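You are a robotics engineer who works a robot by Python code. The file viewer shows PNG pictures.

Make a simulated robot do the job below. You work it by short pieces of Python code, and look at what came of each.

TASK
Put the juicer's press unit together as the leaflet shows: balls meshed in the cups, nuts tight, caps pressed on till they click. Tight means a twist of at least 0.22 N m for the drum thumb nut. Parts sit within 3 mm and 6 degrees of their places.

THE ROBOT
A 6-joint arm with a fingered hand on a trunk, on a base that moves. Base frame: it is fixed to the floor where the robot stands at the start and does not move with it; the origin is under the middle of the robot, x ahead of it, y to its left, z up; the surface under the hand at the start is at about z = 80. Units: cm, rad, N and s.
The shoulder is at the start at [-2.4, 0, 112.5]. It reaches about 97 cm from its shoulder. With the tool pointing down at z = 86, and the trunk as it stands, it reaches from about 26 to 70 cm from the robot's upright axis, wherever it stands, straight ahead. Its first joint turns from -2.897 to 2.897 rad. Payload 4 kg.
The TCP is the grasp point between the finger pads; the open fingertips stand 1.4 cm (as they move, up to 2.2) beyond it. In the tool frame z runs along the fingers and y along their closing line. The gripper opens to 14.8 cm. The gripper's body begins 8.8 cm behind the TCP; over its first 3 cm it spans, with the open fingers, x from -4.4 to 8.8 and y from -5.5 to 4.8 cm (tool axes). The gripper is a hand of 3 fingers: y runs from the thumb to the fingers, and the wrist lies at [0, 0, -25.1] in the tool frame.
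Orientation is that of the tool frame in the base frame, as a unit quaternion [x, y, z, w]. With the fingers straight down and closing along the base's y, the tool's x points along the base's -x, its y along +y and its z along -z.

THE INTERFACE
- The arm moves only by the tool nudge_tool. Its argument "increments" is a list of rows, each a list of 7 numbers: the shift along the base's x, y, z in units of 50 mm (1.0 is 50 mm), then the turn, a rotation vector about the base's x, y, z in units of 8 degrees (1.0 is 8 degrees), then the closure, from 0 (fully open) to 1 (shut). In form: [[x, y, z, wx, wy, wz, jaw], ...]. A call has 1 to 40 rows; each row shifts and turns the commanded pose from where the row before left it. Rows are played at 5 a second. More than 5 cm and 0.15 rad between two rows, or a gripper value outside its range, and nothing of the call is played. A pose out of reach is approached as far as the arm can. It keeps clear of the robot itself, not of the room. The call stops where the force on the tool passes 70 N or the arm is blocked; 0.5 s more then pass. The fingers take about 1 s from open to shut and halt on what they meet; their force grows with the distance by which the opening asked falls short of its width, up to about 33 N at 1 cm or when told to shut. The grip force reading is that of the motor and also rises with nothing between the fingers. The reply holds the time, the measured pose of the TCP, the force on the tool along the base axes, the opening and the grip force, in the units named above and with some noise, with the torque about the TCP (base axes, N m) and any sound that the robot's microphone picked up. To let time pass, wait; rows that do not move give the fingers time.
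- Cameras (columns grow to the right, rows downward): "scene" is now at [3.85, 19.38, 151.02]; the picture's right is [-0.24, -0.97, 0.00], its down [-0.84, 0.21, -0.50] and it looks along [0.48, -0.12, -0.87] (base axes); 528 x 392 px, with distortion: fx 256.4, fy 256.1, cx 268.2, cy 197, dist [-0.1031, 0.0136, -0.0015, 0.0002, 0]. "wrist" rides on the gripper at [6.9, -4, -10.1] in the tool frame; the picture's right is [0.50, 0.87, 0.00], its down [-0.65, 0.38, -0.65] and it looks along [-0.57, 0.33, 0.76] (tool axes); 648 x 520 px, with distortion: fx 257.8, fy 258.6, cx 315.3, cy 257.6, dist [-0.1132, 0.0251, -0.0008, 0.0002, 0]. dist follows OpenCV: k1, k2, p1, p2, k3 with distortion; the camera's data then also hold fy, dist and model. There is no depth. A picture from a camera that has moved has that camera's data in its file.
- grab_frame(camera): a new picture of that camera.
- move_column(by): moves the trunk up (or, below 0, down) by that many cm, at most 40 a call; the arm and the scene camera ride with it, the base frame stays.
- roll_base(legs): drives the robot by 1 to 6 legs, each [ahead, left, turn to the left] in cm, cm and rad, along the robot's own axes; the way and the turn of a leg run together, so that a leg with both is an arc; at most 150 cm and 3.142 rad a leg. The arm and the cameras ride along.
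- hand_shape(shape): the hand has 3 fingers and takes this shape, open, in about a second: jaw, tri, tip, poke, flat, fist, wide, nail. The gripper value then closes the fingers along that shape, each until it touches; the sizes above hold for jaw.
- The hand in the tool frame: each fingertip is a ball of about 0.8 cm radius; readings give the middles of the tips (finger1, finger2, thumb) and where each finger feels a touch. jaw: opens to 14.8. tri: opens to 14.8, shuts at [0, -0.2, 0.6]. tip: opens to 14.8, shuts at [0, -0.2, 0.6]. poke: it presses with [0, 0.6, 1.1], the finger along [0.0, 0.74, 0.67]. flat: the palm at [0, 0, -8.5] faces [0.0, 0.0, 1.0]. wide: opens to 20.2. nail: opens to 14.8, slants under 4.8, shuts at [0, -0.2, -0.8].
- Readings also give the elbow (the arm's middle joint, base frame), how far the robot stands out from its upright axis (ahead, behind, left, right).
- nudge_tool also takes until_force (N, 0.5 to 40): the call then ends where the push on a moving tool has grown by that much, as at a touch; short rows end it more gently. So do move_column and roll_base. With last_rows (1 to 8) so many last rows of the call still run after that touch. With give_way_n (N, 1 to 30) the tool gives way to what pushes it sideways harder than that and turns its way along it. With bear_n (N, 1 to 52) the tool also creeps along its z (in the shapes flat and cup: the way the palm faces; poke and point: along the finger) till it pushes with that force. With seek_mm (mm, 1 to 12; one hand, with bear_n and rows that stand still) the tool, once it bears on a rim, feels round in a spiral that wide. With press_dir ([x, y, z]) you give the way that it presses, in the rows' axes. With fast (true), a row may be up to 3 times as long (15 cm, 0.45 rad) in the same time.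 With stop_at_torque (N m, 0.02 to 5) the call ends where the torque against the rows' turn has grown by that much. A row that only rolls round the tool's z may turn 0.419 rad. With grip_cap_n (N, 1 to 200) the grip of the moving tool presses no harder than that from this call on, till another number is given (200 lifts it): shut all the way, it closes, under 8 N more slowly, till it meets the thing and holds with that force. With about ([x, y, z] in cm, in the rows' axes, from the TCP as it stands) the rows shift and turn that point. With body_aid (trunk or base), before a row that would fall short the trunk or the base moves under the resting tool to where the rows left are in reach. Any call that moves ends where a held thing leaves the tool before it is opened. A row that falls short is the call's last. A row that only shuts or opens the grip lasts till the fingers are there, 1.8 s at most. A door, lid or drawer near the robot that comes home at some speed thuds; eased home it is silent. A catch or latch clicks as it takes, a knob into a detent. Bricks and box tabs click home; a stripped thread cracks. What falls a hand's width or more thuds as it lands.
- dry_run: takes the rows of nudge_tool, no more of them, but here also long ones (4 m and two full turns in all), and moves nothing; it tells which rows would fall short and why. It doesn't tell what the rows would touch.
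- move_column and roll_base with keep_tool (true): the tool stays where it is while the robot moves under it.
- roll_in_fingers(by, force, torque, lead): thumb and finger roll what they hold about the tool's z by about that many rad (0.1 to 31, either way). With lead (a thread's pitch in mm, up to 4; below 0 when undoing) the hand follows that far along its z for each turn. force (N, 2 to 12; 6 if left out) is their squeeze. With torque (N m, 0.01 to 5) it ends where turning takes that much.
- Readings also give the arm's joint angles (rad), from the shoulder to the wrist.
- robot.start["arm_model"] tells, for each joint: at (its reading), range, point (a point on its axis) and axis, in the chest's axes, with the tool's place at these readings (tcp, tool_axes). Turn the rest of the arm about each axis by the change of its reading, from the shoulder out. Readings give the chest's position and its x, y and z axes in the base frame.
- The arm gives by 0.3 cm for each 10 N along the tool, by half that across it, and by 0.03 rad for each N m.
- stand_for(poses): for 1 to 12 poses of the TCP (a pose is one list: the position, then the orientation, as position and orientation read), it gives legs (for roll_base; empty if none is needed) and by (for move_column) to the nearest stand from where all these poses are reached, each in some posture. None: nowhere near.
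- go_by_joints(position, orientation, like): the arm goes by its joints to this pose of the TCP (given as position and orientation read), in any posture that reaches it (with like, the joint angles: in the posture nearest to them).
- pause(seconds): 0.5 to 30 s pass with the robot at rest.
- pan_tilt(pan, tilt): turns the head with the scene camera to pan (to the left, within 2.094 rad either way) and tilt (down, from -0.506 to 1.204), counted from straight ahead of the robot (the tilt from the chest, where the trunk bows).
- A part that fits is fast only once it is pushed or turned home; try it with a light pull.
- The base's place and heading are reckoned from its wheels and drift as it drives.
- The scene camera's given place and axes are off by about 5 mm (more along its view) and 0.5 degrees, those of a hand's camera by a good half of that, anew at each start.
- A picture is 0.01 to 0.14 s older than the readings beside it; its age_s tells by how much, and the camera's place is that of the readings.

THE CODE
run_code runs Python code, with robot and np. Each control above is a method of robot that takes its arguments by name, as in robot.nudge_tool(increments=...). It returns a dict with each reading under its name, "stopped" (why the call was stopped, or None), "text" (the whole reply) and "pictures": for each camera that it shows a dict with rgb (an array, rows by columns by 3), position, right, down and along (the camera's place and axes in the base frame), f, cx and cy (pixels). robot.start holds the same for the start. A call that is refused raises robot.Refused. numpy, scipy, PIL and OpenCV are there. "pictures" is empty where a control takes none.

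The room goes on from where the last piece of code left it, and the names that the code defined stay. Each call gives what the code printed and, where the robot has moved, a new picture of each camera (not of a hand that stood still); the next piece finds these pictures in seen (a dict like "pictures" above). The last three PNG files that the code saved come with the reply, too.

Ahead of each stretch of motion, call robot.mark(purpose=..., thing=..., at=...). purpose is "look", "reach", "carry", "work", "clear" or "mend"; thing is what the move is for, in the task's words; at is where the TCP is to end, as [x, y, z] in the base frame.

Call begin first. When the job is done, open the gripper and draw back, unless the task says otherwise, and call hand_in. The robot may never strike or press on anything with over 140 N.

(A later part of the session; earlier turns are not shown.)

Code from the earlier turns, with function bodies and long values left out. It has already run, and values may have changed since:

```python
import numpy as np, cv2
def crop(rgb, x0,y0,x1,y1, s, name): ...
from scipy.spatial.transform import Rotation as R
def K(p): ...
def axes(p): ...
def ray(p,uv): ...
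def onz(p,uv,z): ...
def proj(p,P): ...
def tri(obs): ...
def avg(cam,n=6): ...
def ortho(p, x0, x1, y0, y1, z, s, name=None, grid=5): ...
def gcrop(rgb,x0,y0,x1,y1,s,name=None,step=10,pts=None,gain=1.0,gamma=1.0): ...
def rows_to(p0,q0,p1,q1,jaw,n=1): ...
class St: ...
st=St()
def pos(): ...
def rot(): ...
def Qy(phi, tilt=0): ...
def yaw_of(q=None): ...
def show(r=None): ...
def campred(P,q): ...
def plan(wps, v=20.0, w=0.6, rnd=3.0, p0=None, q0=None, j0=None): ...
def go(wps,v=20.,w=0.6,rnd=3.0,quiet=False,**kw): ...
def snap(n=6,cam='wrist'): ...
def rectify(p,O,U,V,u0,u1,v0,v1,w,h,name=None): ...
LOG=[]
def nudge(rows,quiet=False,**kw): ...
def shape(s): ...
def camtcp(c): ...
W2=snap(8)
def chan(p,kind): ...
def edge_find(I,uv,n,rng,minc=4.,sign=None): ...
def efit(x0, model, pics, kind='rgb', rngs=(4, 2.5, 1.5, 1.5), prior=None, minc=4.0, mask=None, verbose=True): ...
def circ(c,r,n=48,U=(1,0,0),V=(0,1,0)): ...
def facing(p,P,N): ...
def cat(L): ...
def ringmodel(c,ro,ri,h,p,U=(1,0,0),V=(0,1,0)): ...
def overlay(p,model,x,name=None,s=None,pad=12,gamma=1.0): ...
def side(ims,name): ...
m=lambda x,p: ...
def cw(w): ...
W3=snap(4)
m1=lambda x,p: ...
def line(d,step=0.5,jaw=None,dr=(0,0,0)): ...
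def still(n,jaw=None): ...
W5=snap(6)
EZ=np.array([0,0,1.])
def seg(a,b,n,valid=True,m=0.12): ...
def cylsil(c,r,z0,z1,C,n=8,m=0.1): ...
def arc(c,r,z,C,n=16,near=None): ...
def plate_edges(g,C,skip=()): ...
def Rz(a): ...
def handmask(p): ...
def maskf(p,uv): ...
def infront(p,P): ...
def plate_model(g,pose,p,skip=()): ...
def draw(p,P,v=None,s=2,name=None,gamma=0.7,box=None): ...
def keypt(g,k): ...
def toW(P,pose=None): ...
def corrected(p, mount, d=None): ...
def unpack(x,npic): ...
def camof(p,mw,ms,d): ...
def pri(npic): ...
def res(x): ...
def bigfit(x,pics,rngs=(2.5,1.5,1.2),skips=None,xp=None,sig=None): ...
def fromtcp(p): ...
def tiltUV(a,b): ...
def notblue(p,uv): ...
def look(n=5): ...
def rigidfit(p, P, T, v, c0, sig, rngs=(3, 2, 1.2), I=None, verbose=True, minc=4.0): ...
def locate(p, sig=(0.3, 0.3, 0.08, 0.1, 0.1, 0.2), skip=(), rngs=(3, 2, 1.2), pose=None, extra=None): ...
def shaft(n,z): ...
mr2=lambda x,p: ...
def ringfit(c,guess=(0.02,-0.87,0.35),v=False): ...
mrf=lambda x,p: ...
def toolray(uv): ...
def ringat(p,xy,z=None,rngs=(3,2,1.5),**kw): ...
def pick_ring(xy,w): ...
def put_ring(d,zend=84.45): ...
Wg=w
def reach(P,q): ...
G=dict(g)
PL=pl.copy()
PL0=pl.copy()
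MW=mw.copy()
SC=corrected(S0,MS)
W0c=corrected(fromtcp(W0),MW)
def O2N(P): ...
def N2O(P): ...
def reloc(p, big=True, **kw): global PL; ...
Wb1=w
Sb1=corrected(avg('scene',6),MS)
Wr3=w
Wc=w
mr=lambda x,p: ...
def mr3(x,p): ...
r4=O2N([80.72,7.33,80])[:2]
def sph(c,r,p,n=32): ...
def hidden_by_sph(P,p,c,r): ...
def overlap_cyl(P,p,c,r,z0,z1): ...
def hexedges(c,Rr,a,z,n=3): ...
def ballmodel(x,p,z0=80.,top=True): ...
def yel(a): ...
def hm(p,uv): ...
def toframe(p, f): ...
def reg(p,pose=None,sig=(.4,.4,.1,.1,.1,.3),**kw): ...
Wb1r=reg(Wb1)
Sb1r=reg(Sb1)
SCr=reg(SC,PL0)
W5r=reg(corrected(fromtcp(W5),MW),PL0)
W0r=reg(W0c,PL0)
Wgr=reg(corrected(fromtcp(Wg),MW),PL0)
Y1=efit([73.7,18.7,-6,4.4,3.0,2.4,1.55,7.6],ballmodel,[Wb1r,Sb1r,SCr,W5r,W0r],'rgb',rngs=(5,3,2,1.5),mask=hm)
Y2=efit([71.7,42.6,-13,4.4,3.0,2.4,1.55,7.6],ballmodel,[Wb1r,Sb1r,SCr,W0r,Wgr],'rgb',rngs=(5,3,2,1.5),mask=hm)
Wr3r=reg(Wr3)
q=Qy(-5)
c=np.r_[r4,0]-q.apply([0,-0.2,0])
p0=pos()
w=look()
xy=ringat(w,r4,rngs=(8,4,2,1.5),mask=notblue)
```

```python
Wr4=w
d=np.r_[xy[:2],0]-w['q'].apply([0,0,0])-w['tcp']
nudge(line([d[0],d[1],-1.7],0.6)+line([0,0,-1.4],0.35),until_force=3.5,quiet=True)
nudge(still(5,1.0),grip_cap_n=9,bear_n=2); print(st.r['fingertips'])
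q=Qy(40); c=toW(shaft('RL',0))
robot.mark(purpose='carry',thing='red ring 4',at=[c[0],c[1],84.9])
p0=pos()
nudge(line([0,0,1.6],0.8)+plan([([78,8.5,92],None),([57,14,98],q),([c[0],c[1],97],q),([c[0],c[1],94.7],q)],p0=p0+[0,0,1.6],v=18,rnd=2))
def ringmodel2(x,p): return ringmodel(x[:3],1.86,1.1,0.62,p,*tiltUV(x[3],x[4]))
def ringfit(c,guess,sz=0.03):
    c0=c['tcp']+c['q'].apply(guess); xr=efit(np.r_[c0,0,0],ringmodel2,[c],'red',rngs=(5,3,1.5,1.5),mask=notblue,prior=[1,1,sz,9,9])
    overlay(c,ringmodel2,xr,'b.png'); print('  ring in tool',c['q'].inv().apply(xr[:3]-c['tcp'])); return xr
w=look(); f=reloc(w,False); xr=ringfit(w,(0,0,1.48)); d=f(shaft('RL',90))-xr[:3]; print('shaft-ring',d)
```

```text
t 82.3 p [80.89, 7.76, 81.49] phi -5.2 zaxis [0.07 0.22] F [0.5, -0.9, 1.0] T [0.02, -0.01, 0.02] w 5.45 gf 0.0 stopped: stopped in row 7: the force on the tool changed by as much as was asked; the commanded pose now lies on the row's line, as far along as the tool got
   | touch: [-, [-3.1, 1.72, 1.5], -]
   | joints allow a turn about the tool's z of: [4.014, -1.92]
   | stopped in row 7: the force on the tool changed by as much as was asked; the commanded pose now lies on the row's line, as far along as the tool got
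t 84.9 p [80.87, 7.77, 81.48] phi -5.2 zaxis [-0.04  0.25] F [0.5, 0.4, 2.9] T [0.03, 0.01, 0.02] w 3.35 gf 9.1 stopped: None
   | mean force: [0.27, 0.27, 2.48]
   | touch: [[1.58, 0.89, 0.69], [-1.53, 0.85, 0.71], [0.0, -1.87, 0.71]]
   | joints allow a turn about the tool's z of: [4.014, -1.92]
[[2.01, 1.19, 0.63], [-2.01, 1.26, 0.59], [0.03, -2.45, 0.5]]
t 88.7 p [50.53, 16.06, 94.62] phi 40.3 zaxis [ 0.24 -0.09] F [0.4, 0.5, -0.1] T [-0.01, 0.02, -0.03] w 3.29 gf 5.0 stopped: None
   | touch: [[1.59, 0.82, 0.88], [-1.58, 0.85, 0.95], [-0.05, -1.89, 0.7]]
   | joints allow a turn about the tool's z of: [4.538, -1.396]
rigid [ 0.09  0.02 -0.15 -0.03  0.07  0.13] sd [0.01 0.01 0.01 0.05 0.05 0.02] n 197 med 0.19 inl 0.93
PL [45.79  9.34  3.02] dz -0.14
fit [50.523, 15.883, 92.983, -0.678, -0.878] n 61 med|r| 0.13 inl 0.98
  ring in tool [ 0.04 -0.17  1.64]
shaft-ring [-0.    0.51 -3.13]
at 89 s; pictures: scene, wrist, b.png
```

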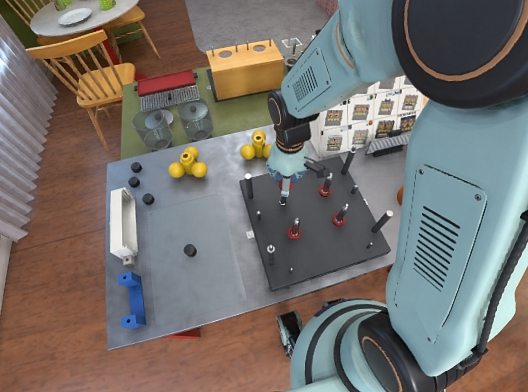

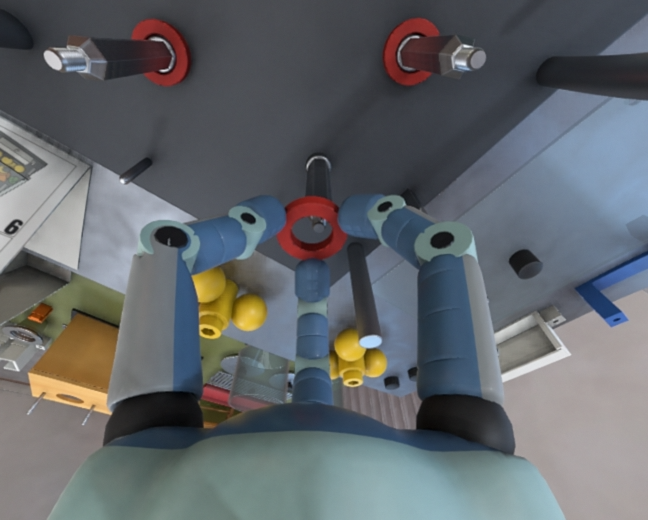

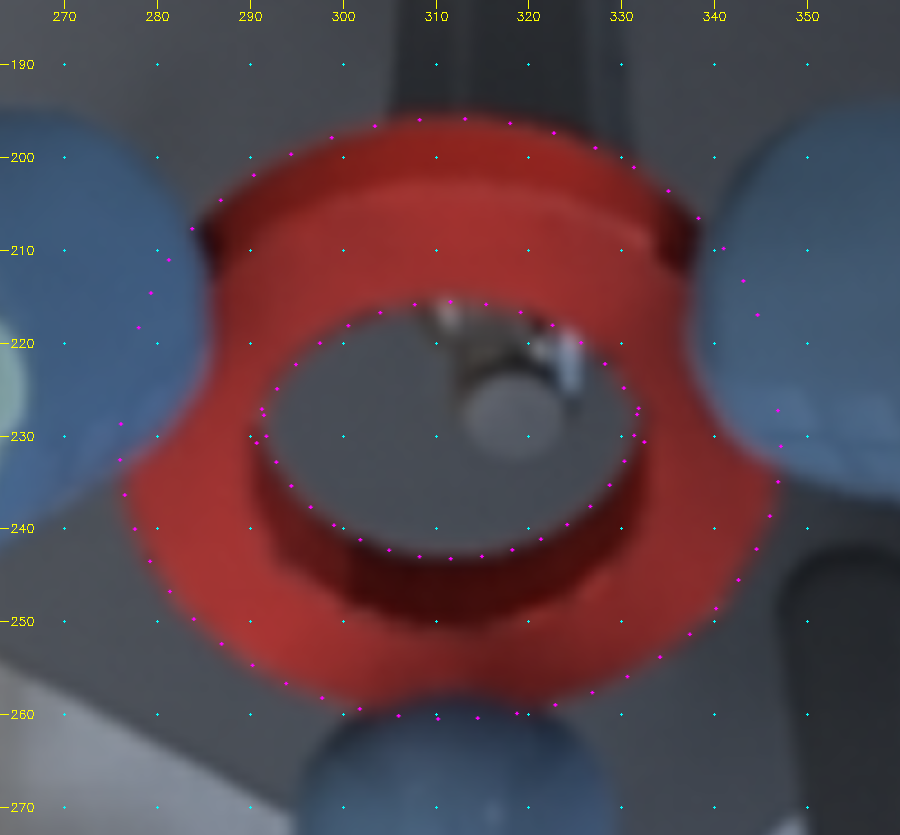

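```python
cmd=np.array(robot.start['position'],float); prev=cmd.copy()
for L in LOG:
    r=L['r']; rows=L['rows']; p=np.array(r['position']); D=rows[:,:3].sum(0)*5
    if r['stopped']:
        D=np.r_[D[:2],p[2]-cmd[2]]
    if r['time_s']>53 and prev is not None and not hasattr(st,'flag'):
        cmd=cmd+np.array([53.8,12.61,96.9])-np.array([41.65,2.43,97.02]); st.flag=1
    cmd=cmd+D
    print(r['time_s'],p,'err',(p-cmd).round(2),'move',D.round(2),'S' if r['stopped'] else '')
del st.flag
```

```text
7.2 [ 56.37 -18.21  94.13] err [ 41.26  -9.73 -17.19] move [-13.59  10.84  -7.29] 
9.0 [ 55.88 -17.89  82.52] err [ 41.14  -9.7  -17.27] move [ -0.37   0.29 -11.53] 
11.0 [ 55.99 -17.78  80.36] err [41.21 -9.74  0.  ] move [  0.04   0.15 -19.43] S
13.9 [ 55.97 -17.8   80.4 ] err [41.19 -9.76  0.04] move [0. 0. 0.] 
17.4 [51.47  3.1  94.38] err [41.06 -9.81 -0.08] move [-4.37 20.95 14.1 ] 
19.6 [51.07  3.47 91.88] err [41.15 -9.78  0.  ] move [-0.49  0.34 -2.58] S
22.1 [50.74  3.53 88.83] err [41.07 -9.75  0.  ] move [-0.25  0.03 -3.05] S
24.6 [50.97  3.49 84.57] err [41.21 -9.74  0.07] move [ 0.09 -0.05 -4.33] 
26.1 [50.99  3.63 84.5 ] err [41.23 -9.6   0.  ] move [0. 0. 0.] 
27.7 [50.8   3.5  97.02] err [41.04 -9.73  0.02] move [-0.  -0.  12.5] 
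31.4 [ 55.02 -40.72  83.05] err [40.87 -9.94  0.07] move [  4.39 -44.01 -14.02] 
33.5 [ 54.98 -40.39  80.5 ] err [41.11 -9.69  0.  ] move [-0.29  0.08 -2.48] S
36.4 [ 54.97 -40.39  80.2 ] err [41.1  -9.69 -0.3 ] move [0. 0. 0.] 
40.6 [41.82  2.88 93.53] err [41.09 -9.59 -0.57] move [-13.14  43.17  13.6 ] 
45.0 [41.7   2.4  84.59] err [41.12 -9.8  -0.43] move [-0.14 -0.27 -9.08] 
48.1 [41.65  2.43 97.02] err [41.07 -9.77 -0.5 ] move [ 0.  -0.  12.5] 
53.5 [67.79  6.94 84.08] err [41.09 -9.9  -0.41] move [ 13.97  -5.54 -12.91] 
55.6 [67.68  6.94 81.52] err [40.87 -9.89  0.  ] move [ 0.11 -0.01 -2.97] S
57.7 [67.69  6.94 81.51] err [40.88 -9.89 -0.01] move [0. 0. 0.] 
58.7 [67.77  6.81 83.85] err [ 40.96 -10.02  -0.07] move [0.  0.  2.4] 
62.0 [40.16 15.95 95.04] err [40.86 -9.98 -0.03] move [-27.51   9.1   11.15] 
64.2 [40.31 16.04 92.18] err [40.88 -9.81  0.  ] move [ 0.13 -0.08 -2.89] S
65.4 [40.17 15.86 92.16] err [40.86 -9.85  0.  ] move [-0.12 -0.14 -0.02] S
66.9 [40.37 15.93 92.2 ] err [41.06 -9.78  0.04] move [0. 0. 0.] 
69.4 [40.09 15.82 93.86] err [ 40.85 -10.    -0.1 ] move [-0.07  0.11  1.8 ] 
71.4 [40.12 16.03 91.54] err [40.88 -9.79 -0.22] move [ 0.   0.  -2.2] 
74.5 [40.31 15.98 86.35] err [41.07 -9.84  0.  ] move [ 0.    0.   -5.41] S
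76.0 [40.19 16.   86.31] err [40.95 -9.82 -0.04] move [0. 0. 0.] 
80.2 [80.69  7.45 83.94] err [40.79 -9.94 -0.1 ] move [40.65 -8.43 -2.31] 
82.3 [80.89  7.76 81.49] err [40.95 -9.67  0.  ] move [ 0.04  0.04 -2.55] S
84.9 [80.87  7.77 81.48] err [40.93 -9.66 -0.01] move [0. 0. 0.] 
88.7 [50.53 16.06 94.62] err [41.02 -9.97 -0.09] move [-30.43   8.61  13.22]
at 89 s; pictures: none, as the robot has not moved
```

```python
qc=Qy(-5,30)
for L in LOG:
    if L['r']['time_s']>53 and not hasattr(st,'flag'): qc=R.from_euler('z',-0.008)*qc; st.flag=1
    for row in L['rows']: qc=R.from_rotvec(row[3:6]*np.radians(8))*qc
    print(np.degrees((R.from_quat(L['r']['orientation'])*qc.inv()).as_rotvec()).round(1),end='')
st.qc=qc; st.pc=pos()-[0.02,-0.17,-0.09]
import re
def nudge(rows,quiet=False,**kw):
    r=robot.nudge_tool(increments=rows,**kw); st.r=r
    A=np.array(rows,float); n=len(A); p=pos()
    m=re.search(r'in row (\d+)',r['stopped'] or '')
    if r['stopped'] and m:
        k=int(m.group(1)); D=A[k-1,:3]*5; pc=st.pc+A[:k,:3].sum(0)*5; n=k
        if np.linalg.norm(D)>1e-6: u=D/np.linalg.norm(D); pc=pc+u*((p-pc)@u)
    else: pc=st.pc+A[:,:3].sum(0)*5
    for row in A[:n]: st.qc=R.from_rotvec(row[3:6]*np.radians(8))*st.qc
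    if 'bear_n' in kw: pc[2]=p[2]
    if 'seek_mm' in kw or 'give_way_n' in kw or 'about' in kw or np.linalg.norm(pc-p)>0.8: pc=p.copy()
    if (rot()*st.qc.inv()).magnitude()>np.radians(1.2): st.qc=rot()
    st.pc=pc; st.jaw=float(A[n-1,6])
    LOG.append(dict(rows=A,kw=kw,pc=pc.copy(),r={k:v for k,v in r.items() if k!='pictures'}))
    if not quiet: show(); print('   err',(p-pc).round(2))
    return r
_plan=plan
def plan(wps,v=20.,w=0.6,rnd=3.0,p0=None,q0=None,j0=None):
    return _plan(wps,v,w,rnd,st.pc if p0 is None else p0,st.qc if q0 is None else q0,j0)
def show(r=None):
    r=r or st.r
    q=R.from_quat(r['orientation'])
    print('t',r['time_s'],'p',r['position'],'phi %.1f'%yaw_of(q),'zax',np.round(np.degrees(q.apply([0,0,1])[:2]),2),'F',r['contact_force'],'T',r['wrist_torque'],'w',r['grip_width'],'gf',r['grip_force'])
    known=('time_s','position','orientation','contact_force','wrist_torque','grip_width','grip_force','shape','fingertips:','joint angles','elbow','trunk travel','robot x','stands out','chest','head pan','joints allow')
    for l in r['text'].split('\n'):
        if not l.startswith(known): print('   |',l)
print()
nudge(line([0.0,0.45,-0.3],0.3)+line([0,0,-0.9],0.45),until_force=3.5)
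w=look(); f=locate(w); xr=ringfit(w,(0.04,-0.17,1.64)); d=f(shaft('RL',91))-xr[:3]; print('shaft-ring',d)
draw(w,locate.P,locate.v,8,'a.png',box=(260,170,370,280))
```

```text
[ 0.2 -0.1  0. ][-0.1 -0.2 -0.2][-0.1 -0.2 -0.2][-0.1 -0.2 -0.2][-0.1 -0.2 -0.2][-0.1 -0.2 -0.2][-0.1 -0.2 -0.2][-0.1 -0.2 -0.2][-0.1 -0.2 -0.2][-0.1 -0.2 -0.2][-0.2 -0.   0. ][-0.2 -0.   0. ][-0.2 -0.   0. ][ 0.  -0.  -0.4][ 0.  -0.  -0.4][-0.  -0.1 -0.4][0.1 0.2 0.3][0.2 0.2 0.3][0.1 0.2 0.3][0.  0.1 0.3][ 0.1 -0.2 -0. ][ 0. -0. -0.][ 0. -0. -0.][ 0.1 -0.2 -0. ][-0.  -0.1  0.1][-0.1  0.1  0.1][ 0.1 -0.   0.2][ 0.2  0.1 -0. ][ 0.4 -0.1 -0.2][ 0.4 -0.2 -0.2][ 0.4 -0.1 -0.2][0.2 0.  0.1]
t 89.9 p [50.53, 16.76, 93.41] phi 40.3 zax [ 0.24 -0.09] F [-0.6, -1.0, -0.3] T [0.03, -0.03, -0.03] w 3.32 gf 5.0
   | touch: [[1.6, 0.81, 0.88], [-1.54, 0.96, 0.84], [0.03, -1.9, 0.77]]
   err [ 0.02  0.08 -0.1 ]
rigid [ 0.01  0.19 -0.16 -0.07  0.02  0.  ] sd [0.01 0.01 0.01 0.05 0.06 0.02] n 182 med 0.21 inl 0.92
fit [50.509, 16.584, 91.774, 0.198, -1.193] n 61 med|r| 0.16 inl 0.97
  ring in tool [ 0.06 -0.17  1.64]
shaft-ring [ 0.02 -0.01 -0.93]
at 90 s; pictures: scene, wrist, b.png, a.png
```

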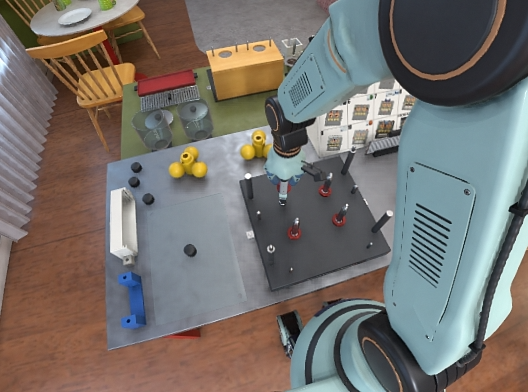

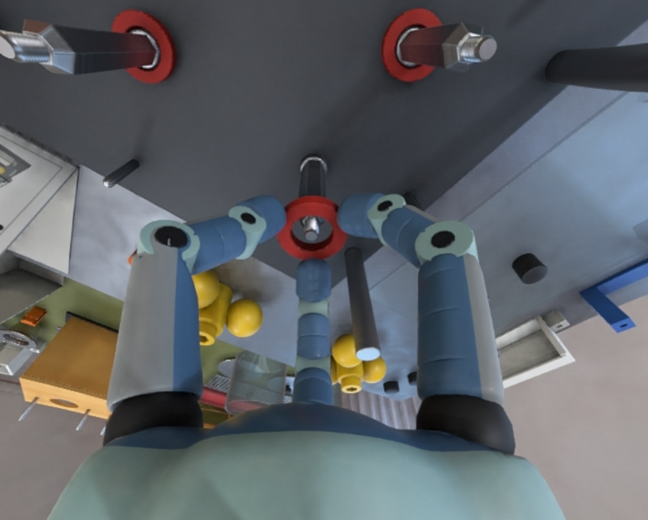

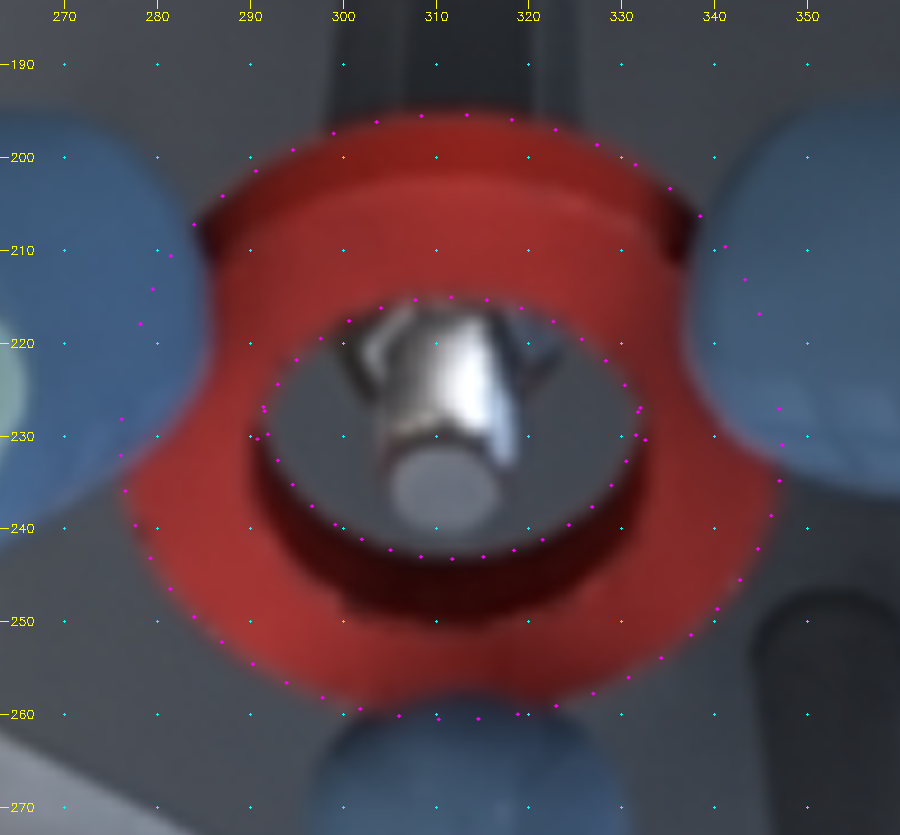

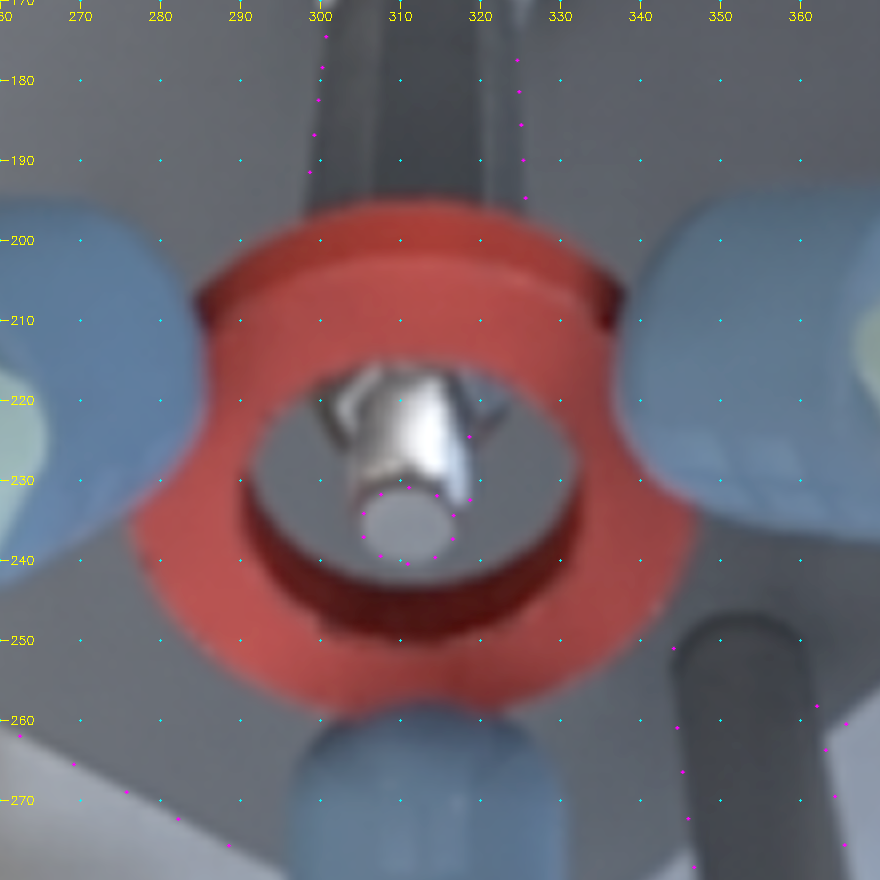

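```python
nudge(line([0.0,0.0,-1.4],0.35)+line([0,0,-7.1],0.5),until_force=5)
w=look(); gcrop(w['rgb'],240,160,390,320,6,'a.png')
```

```text
t 94.5 p [50.41, 16.63, 85.46] phi 40.3 zax [ 0.24 -0.09] F [0.0, 0.3, 0.6] T [0.0, 0.02, -0.01] w 3.12 gf 9.3
   | touch: [[1.71, 0.47, 1.29], [-1.44, 1.07, 1.3], [-0.4, -2.08, 1.33]]
   | stopped in row 19: the force on the tool changed by as much as was asked; the commanded pose now lies on the row's line, as far along as the tool got
   err [-0.1  -0.05  0.  ]
at 94 s; pictures: scene, wrist, a.png
```

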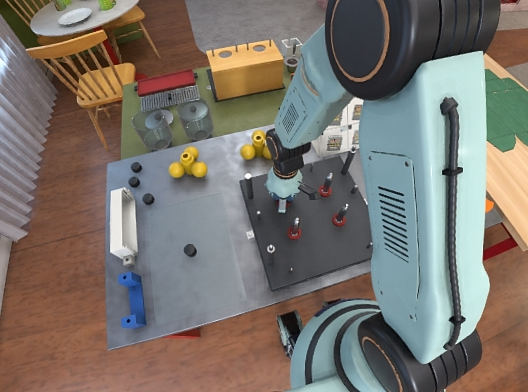

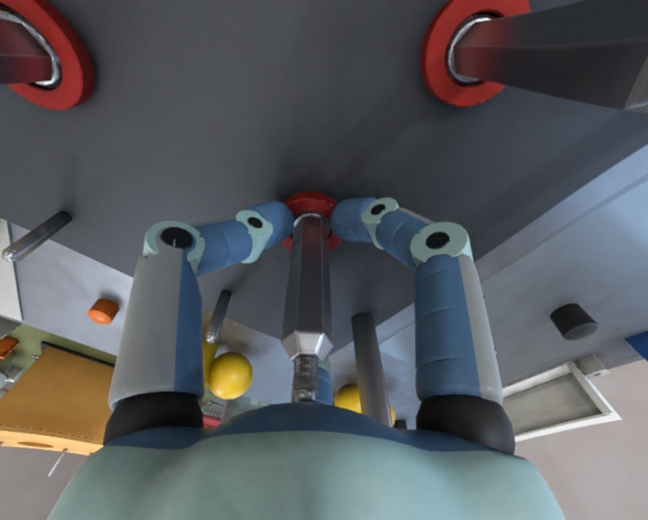

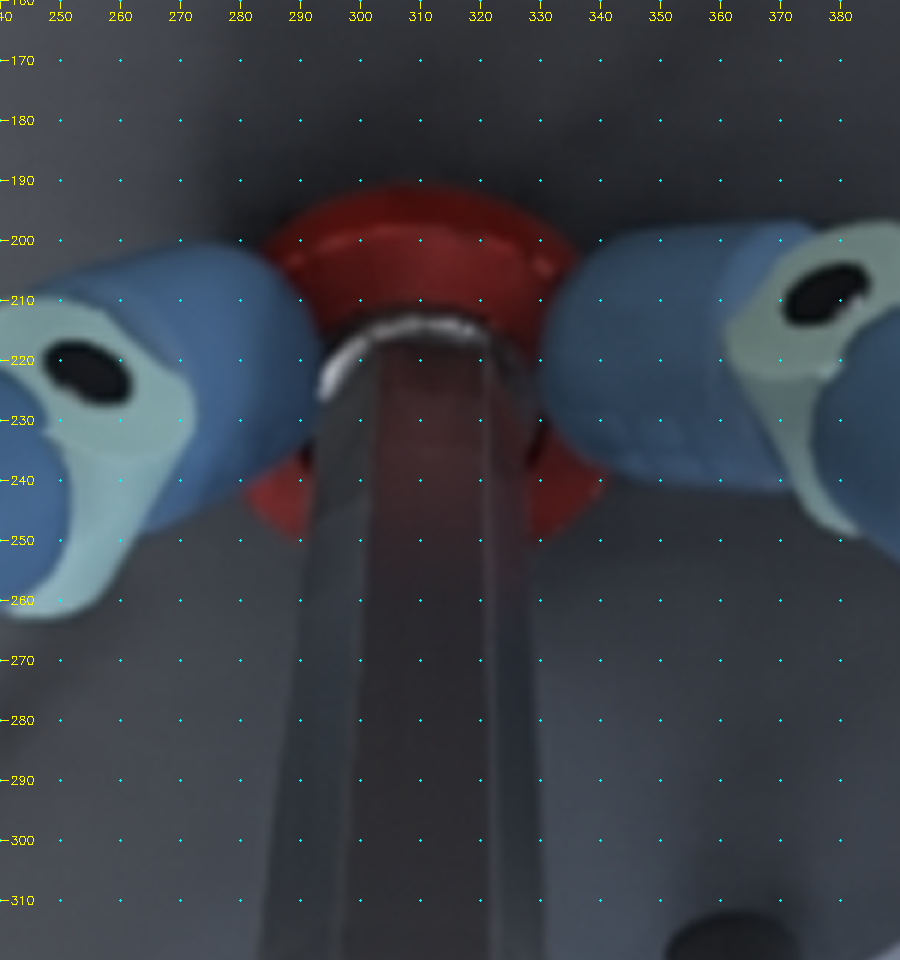

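```python
def cupmodel(x,p,z0=80.,M=None):
    # x: cx,cy,angle of a cup,Ro,Rc,rc,h,rn,zt,Rhex,hexangle offset ; M: optional tilt about the base centre
    cx,cy,a,Ro,Rc,rc,h,rn,zt,Rx,ax=x[:11]; O=np.array([cx,cy,z0]); M=np.eye(3) if M is None else M
    C=(np.asarray(p['position'])-O)@M
    al=np.arccos(np.clip((Ro*Ro+Rc*Rc-rc*rc)/(2*Ro*Rc),-1,1)); be=np.arccos(np.clip((rc*rc+Rc*Rc-Ro*Ro)/(2*rc*Rc),-1,1))
    Ps=[];Ts=[];Ns=[];K_=[]
    for k in range(3):
        b=np.radians(a+120*k)
        t=b+np.linspace(al+0.04,2*np.pi/3-al-0.04,12); N=np.c_[np.cos(t),np.sin(t),0*t]; Ps.append(Ro*N); Ns.append(N)
        t=b+np.pi+np.linspace(-be+0.08,be-0.08,16); N=np.c_[np.cos(t),np.sin(t),0*t]; Ps.append(np.array([Rc*np.cos(b),Rc*np.sin(b),0])+rc*N); Ns.append(-N)
        K_+=[Ro*np.array([np.cos(b+s*al),np.sin(b+s*al),0]) for s in (1,-1)]
    P=np.concatenate(Ps); N=np.concatenate(Ns); T=np.cross(EZ,N)
    def inside(Q,m):
        r=np.hypot(Q[...,0],Q[...,1]); s=r<Ro-m
        for k in range(3): b=np.radians(a+120*k); s&=np.hypot(Q[...,0]-Rc*np.cos(b),Q[...,1]-Rc*np.sin(b))>rc+m
        return (s&(Q[...,2]<h-0.02))|((r<rn+0.1)&(Q[...,2]<zt-0.02))
    def vis(P):
        d=C-P; t=np.linspace(0.03,1,24)[None,:,None]*np.clip((zt-P[:,2])/np.maximum(d[:,2],1e-3),0,1)[:,None,None]
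        return ~inside(P[:,None]+t*d[:,None],0.02).any(1)
    f=((C-P)*N).sum(1)/np.linalg.norm(C-P,axis=1)
    Pt=P+h*EZ; L=[(Pt,T,vis(Pt)),(P,T,vis(P)&(f>0.08))]
    for k in K_:
        e=seg(k,k+h*EZ,5); L.append((e[0],e[1],vis(e[0])&(np.linalg.norm((C-k)[:2])>0.25*abs(C[2]))))
    Pn,Tn,Nn=circ([0,0,zt],rn,24); L.append((Pn,Tn,np.ones(24,bool)))
    L+=hexedges([0,0],Rx,a+ax,zt)
    P,T,v=cat(L); P=P@M.T+O
    return P,T@M.T,v&infront(p,P)
W2r=reg(corrected(fromtcp(W2),MW),PL0); W3r=reg(corrected(fromtcp(W3),MW),PL0)
print(tri([(SCr,(379.6,163.3)),(W0r,(237.3,171.8))]),tri([(SCr,(433.2,168.6)),(W0r,(144.7,85))]))
c1=tri([(SCr,(379.6,163.3)),(W0r,(237.3,171.8))])[0]; c2=tri([(SCr,(433.2,168.6)),(W0r,(144.7,85))])[0]
side([ortho(W0r,c1[0]-8,c1[0]+8,c1[1]-8,c1[1]+8,85.5,40,grid=2),ortho(W0r,c2[0]-8,c2[0]+8,c2[1]-8,c2[1]+8,85.5,40,grid=2)],'a.png')
```

```text
rigid [-0.03 -0.02  0.07  0.07 -0.02  0.03] sd [0.02 0.03 0.03 0.05 0.05 0.04] n 239 med 0.26 inl 0.83
rigid [ 0.06  0.02  0.06 -0.03 -0.01  0.03] sd [0.03 0.06 0.04 0.06 0.08 0.08] n 61 med 0.15 inl 0.90
(array([ 42.49, -26.19,  87.42]), [array([-0.16, -0.42]), array([ 0.23, -0.81])]) (array([ 36.58, -42.7 ,  87.34]), [array([-0.27, -0.35]), array([-0.03, -1.06])])
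at 94 s; pictures: a.png
```

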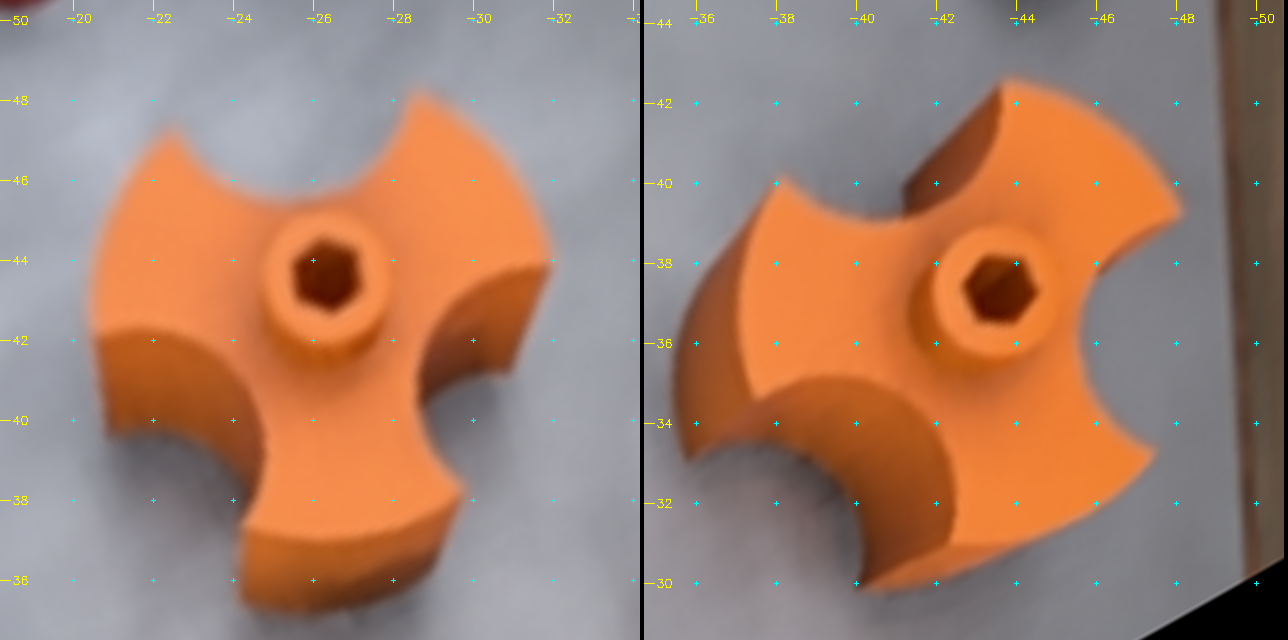

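```python
O1=efit([42.6,-26.2,8,5.7,6.3,3.5,5.6,1.55,7.25,0.93,0],cupmodel,[W0r,SCr,W2r,W3r,Wgr],'rgb',rngs=(4,3,2,1.5),mask=hm)
O2=efit([36.7,-42.9,23,5.7,6.3,3.5,5.6,1.55,7.25,0.93,0],cupmodel,[W0r,SCr],'rgb',rngs=(4,3,2,1.5),mask=hm)
side([overlay(W0r,cupmodel,O1,s=7),overlay(W0r,cupmodel,O2,s=6)],'a.png')
```

```text
fit [42.732, -26.227, 8.797, 5.814, 5.853, 3.097, 5.719, 0.83, 7.22, 0.925, 0.468] n 486 med|r| 0.14 inl 0.91
fit [36.665, -42.706, 23.456, 5.781, 5.814, 3.09, 5.872, 1.553, 7.321, 0.915, 0.144] n 336 med|r| 0.14 inl 0.92
at 94 s; pictures: a.png
```

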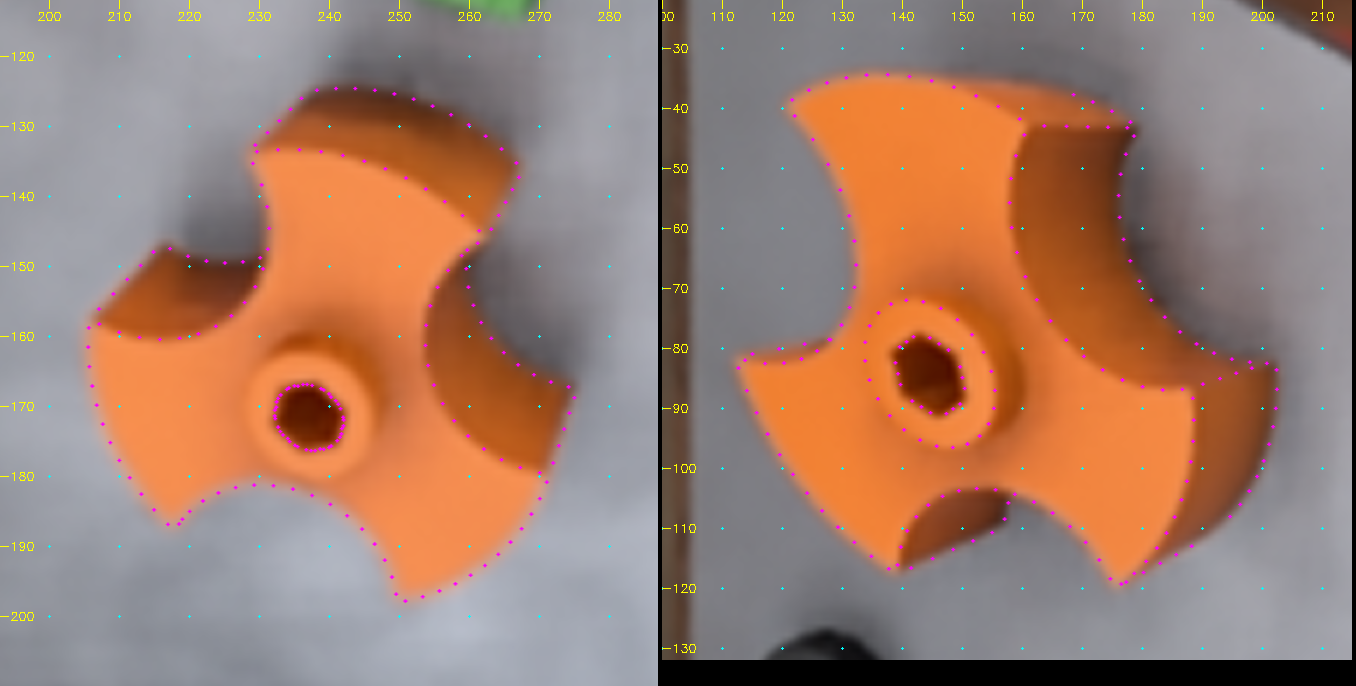

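```python
robot.mark(purpose='clear',thing='red ring 4',at=[50.4,16.5,97])
p0=st.pc.copy()
nudge(still(2,cw(5.2))+plan([(p0+[0,0,11.5],None)],v=20,j0=cw(5.2)),quiet=True)
w=look(); f=reloc(w,False); Wh=w
q=Qy(O1[2]); c=O1[:2]
robot.mark(purpose='reach',thing='cup drum 1',at=[c[0],c[1],83.7])
go([([46,-5,98.5],Qy(25),cw(7)),([c[0]+0.5,c[1]+3,96],q,cw(7.6)),([c[0],c[1],91],q),([c[0],c[1],87.5],q)],v=22,rnd=2.5)
w=look()
CD=np.array([5.8,5.83,3.1,5.78,1.55,7.25,0.925,0])
def cupfit(w,x0,z0=80.,rngs=(6,3,2,1.5),prior=(1,1,9,.1,.3,.3),name='a.png'):
    def m(x,p): return cupmodel(np.r_[x[:3],CD],p,x[3],R.from_rotvec(np.radians([x[4],x[5],0])).as_matrix())
    x=efit(np.r_[x0[:3],z0,0,0],m,[w],'rgb',rngs=rngs,mask=hm,prior=prior); overlay(w,m,x,name); return x
xo=cupfit(w,O1); print(w['q'].inv().apply(np.r_[xo[:2],xo[3]]-w['tcp']),st.r['fingertips'])
uv=proj(Wh,f(shaft('RL',83.5))); gcrop(Wh['rgb'],uv[0]-45,uv[1]-40,uv[0]+45,uv[1]+50,6,'b.png',pts=proj(Wh,circ(f(shaft('RL',G['zp']+0.62)),1.88)[0]),gamma=0.7)
```

```text
rigid [-0.1  -0.01 -0.01 -0.09  0.   -0.11] sd [0.01 0.01 0.01 0.05 0.05 0.02] n 215 med 0.19 inl 0.88
PL [45.68  9.33  2.92] dz 0.01
t 100.3 p [42.58, -26.41, 87.25] phi 9.0 zax [0.13 0.09] F [0.6, -0.1, -0.3] T [-0.01, -0.01, 0.02] w 7.76 gf 0.0
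   err [-0.15 -0.18 -0.25]
fit [42.878, -26.212, 8.924, 79.933, -0.157, -0.039] n 143 med|r| 0.21 inl 0.85
[-0.2   0.27  7.32] [[4.07, 2.42, 0.61], [-4.02, 2.31, 0.55], [0.07, -4.63, 0.65]]
at 100 s; pictures: scene, wrist, a.png, b.png
```

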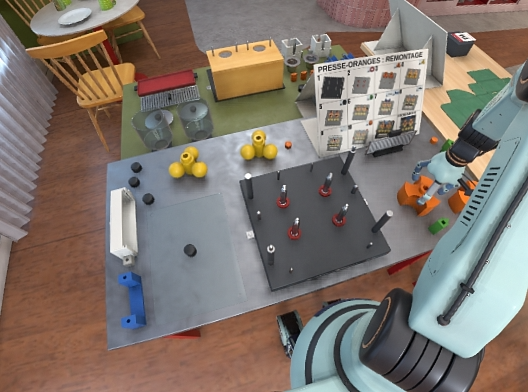

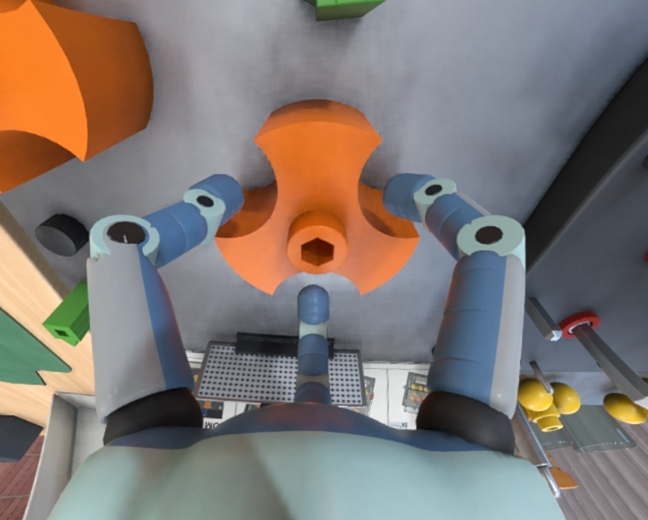

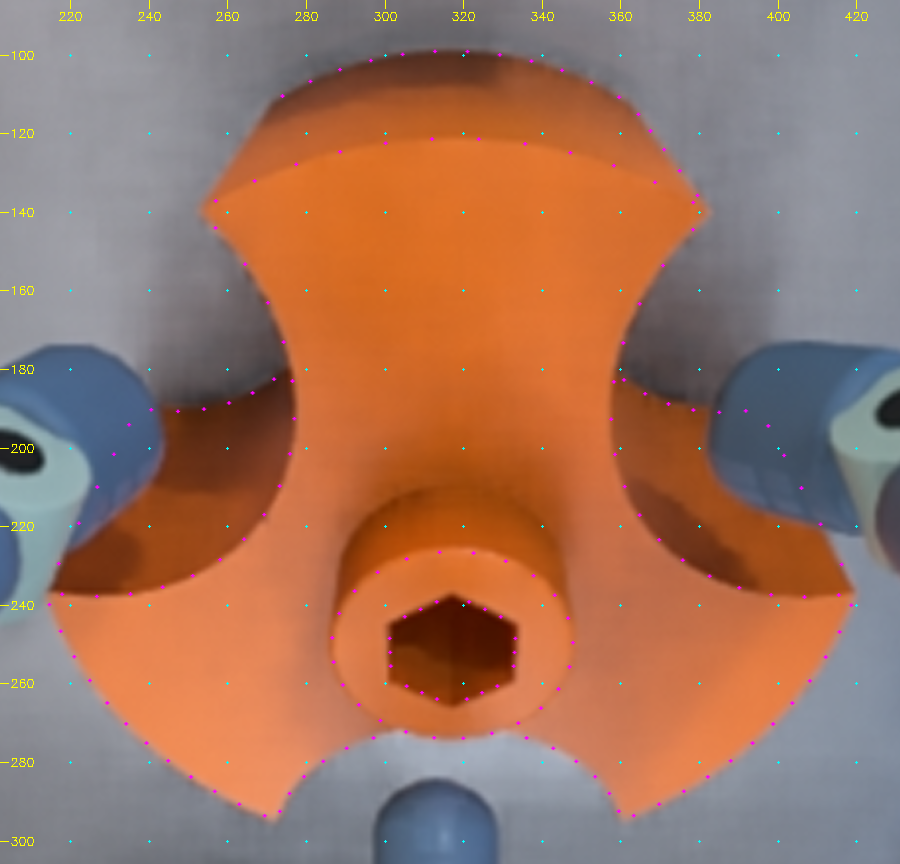

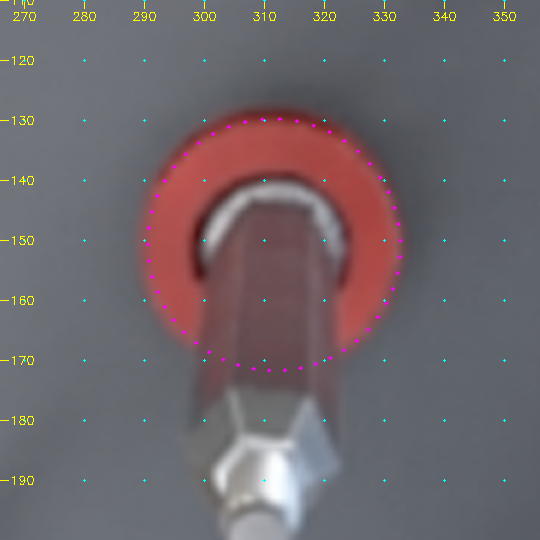

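```python
Wo1=w
d=np.r_[xo[:2],0]-w['tcp']; h=w['tcp'][2]-xo[3]
go([(st.pc+[d[0],d[1],-1.5],None),(st.pc+[d[0],d[1],3.7-h],None,cw(6.8))],v=10,rnd=0.5,quiet=True)
nudge(still(5,1.0),grip_cap_n=20); print(st.r['fingertips'])
w=look(); xo=cupfit(w,xo); print(w['q'].inv().apply(np.r_[xo[:2],xo[3]]-w['tcp']))
```

```text
t 103.2 p [42.93, -26.04, 83.7] phi 9.0 zax [0.13 0.09] F [-0.8, 0.3, -0.1] T [-0.01, -0.01, -0.02] w 4.98 gf 20.0
   | mean force: [-0.14, -0.25, -0.02]
   | touch: [[2.39, 1.43, 0.51], [-2.27, 1.38, 0.46], [0.03, -2.66, 0.5]]
   err [-0.1  -0.01 -0.18]
[[2.82, 1.58, 0.47], [-2.71, 1.64, 0.52], [-0.05, -3.18, 0.46]]
fit [42.892, -26.074, 9.138, 79.835, -0.001, 0.037] n 98 med|r| 0.19 inl 0.91
[ 0.03 -0.05  3.86]
at 103 s; pictures: scene, wrist, a.png
```

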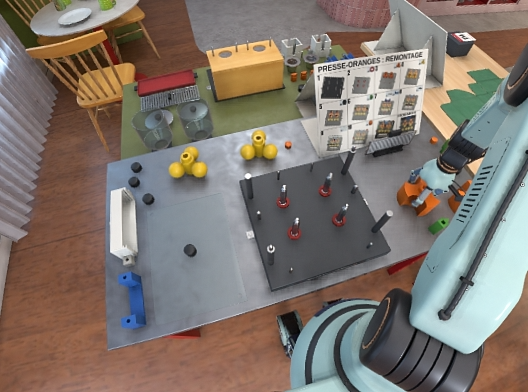

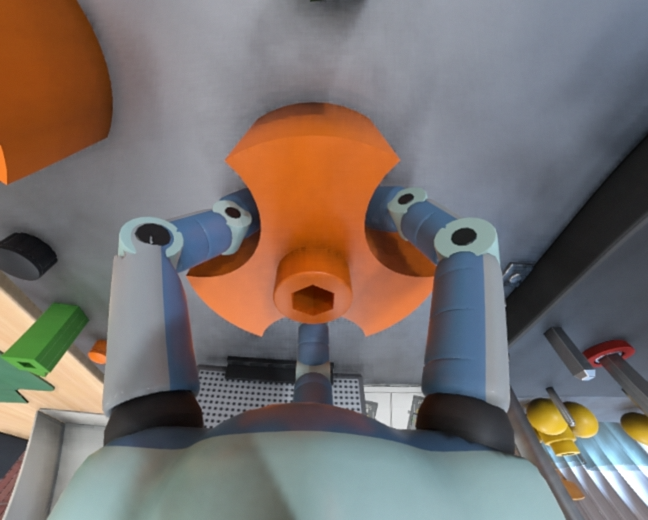

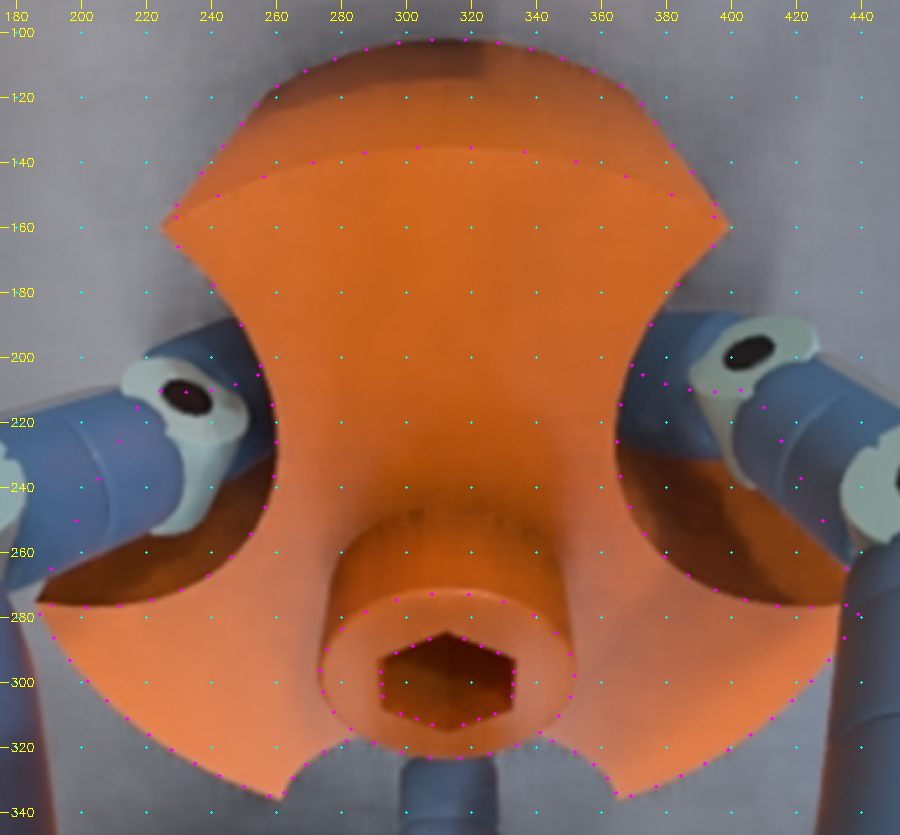

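```python
def inhand(w,x): 
    return w['q'].inv().apply(np.r_[x[:2],x[3]]-w['tcp']), x[2]-yaw_of(w['q'])
IH,IA=inhand(w,xo)
q=Qy(PL[2]+60-IA); c=toW(shaft('RL',0))-q.apply(IH)
robot.mark(purpose='carry',thing='cup drum 1',at=[c[0],c[1],87.7])
p0=st.pc.copy()
go([(p0+[0,0,9],None),([44,-19,101.5],Qy(20)),([c[0]-0.5,c[1]-3,101.5],q),([c[0],c[1],100],q),([c[0],c[1],97.1],q)],v=18,rnd=2)
w=look(); f=reloc(w,False); g0_=w['tcp']+w['q'].apply(IH)
xo=cupfit(w,[g0_[0],g0_[1],yaw_of(w['q'])+IA],g0_[2],prior=(1,1,9,.1,3,3)); print(inhand(w,xo)); print('shaft-drum',f(shaft('RL',91))-np.r_[xo[:2],xo[3]],'turn',locate.th+60-xo[2])
```

```text
t 107.5 p [50.08, 16.48, 96.92] phi 63.0 zax [0. 0.] F [-0.3, -0.6, -3.1] T [0.0, 0.02, 0.03] w 4.98 gf 20.2
   | touch: [[2.43, 1.49, 0.5], [-2.24, 1.43, 0.63], [0.04, -2.71, 0.53]]
   err [-0.34  0.05 -0.18]
rigid [-0.02  0.29 -0.03  0.05  0.07  0.07] sd [0.02 0.02 0.02 0.07 0.05 0.03] n 140 med 0.12 inl 0.91
PL [45.66  9.62  2.99] dz -0.03
fit [50.077, 16.449, 62.758, 93.024, -0.787, 0.076] n 98 med|r| 0.17 inl 0.90
(array([ 0.02, -0.02,  3.9 ]), np.float64(-0.23395693296936315))
shaft-drum [ 0.32  0.21 -2.06] turn 0.2292447294066804
at 108 s; pictures: scene, wrist, a.png
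```

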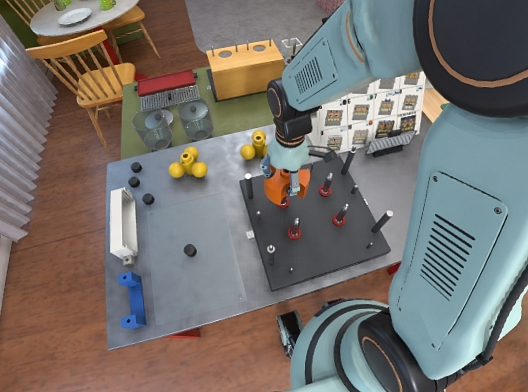

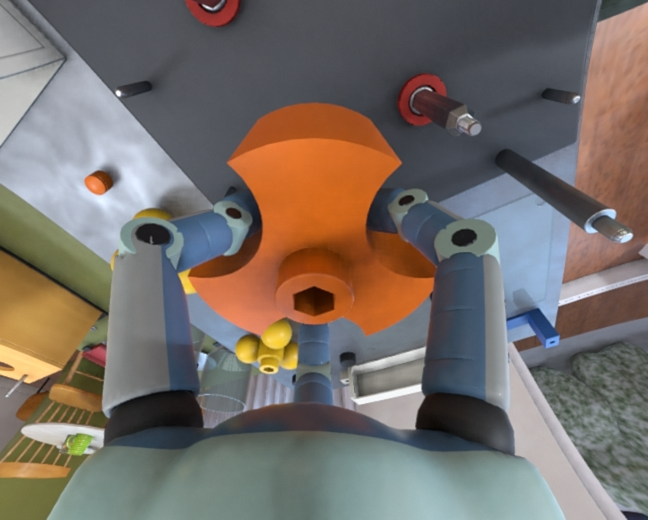

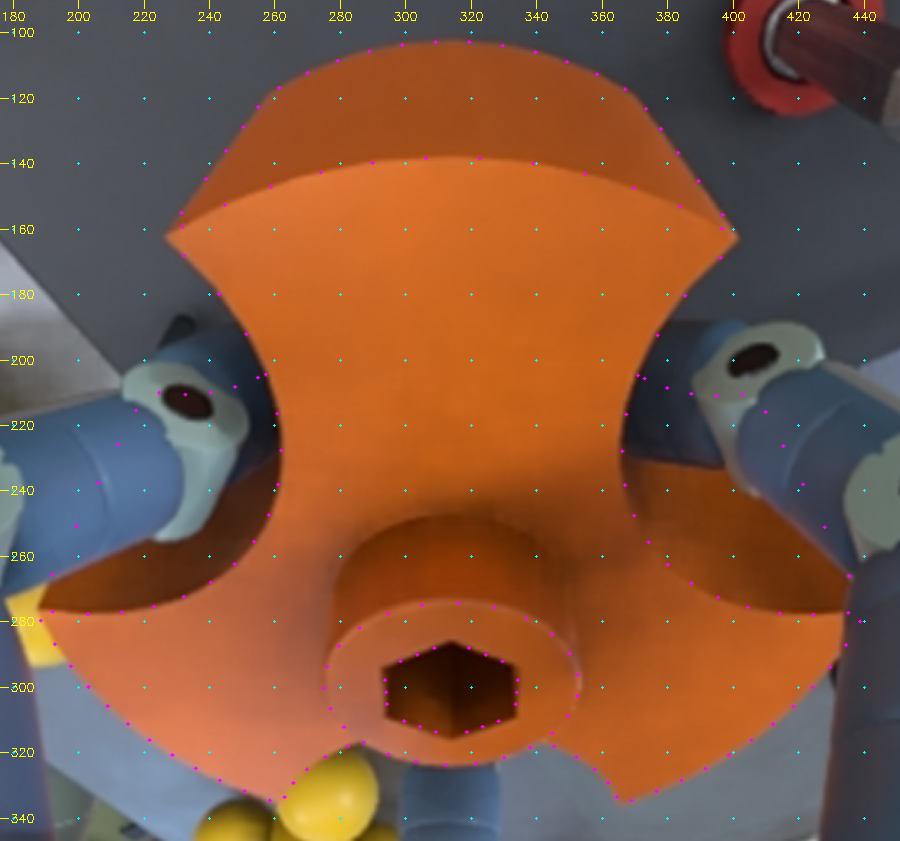

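```python
def heldcup(sh,target=60):
    global xo,f,w,IH,IA
    w=look(); f=locate(w); g0_=w['tcp']+w['q'].apply(IH)
    xo=cupfit(w,[g0_[0],g0_[1],yaw_of(w['q'])+IA],g0_[2],prior=(1,1,9,.1,3,3)); IH,IA=inhand(w,xo)
    zb=xo[3]-(f([0,0,88.])[2]-88); d=f(shaft(sh,zb))-np.r_[xo[:2],xo[3]]
    print('inhand',IH,'shaft-drum',d[:2],'turn %.2f'%(locate.th+target-xo[2]),'bottom z %.2f'%zb); return d
nudge(line([0.3,0.15,-0.15],0.2,dr=(0.7,0,0.2))+line([0,0,-1.2],0.4),until_force=4)
d=heldcup('RL'); draw(w,locate.P,locate.v,2,'b.png')
```

```text
t 108.9 p [50.53, 16.61, 95.68] phi 63.0 zax [0.17 0.65] F [1.1, 0.2, -4.3] T [0.0, -0.05, 0.02] w 5.04 gf 19.9
   | touch: [[2.41, 1.47, 0.48], [-2.33, 1.4, 0.6], [-0.03, -2.72, 0.54]]
   err [-0.19  0.03 -0.07]
rigid [ 0.12 -0.15  0.04  0.06  0.08  0.06] sd [0.02 0.02 0.01 0.06 0.05 0.03] n 137 med 0.13 inl 0.88
fit [50.534, 16.627, 62.784, 91.786, -0.153, -0.11] n 98 med|r| 0.14 inl 0.92
inhand [ 0.02 -0.02  3.89] shaft-drum [-0.03 -0.1 ] turn 0.27 bottom z 91.74
at 109 s; pictures: scene, wrist, a.png, b.png
```

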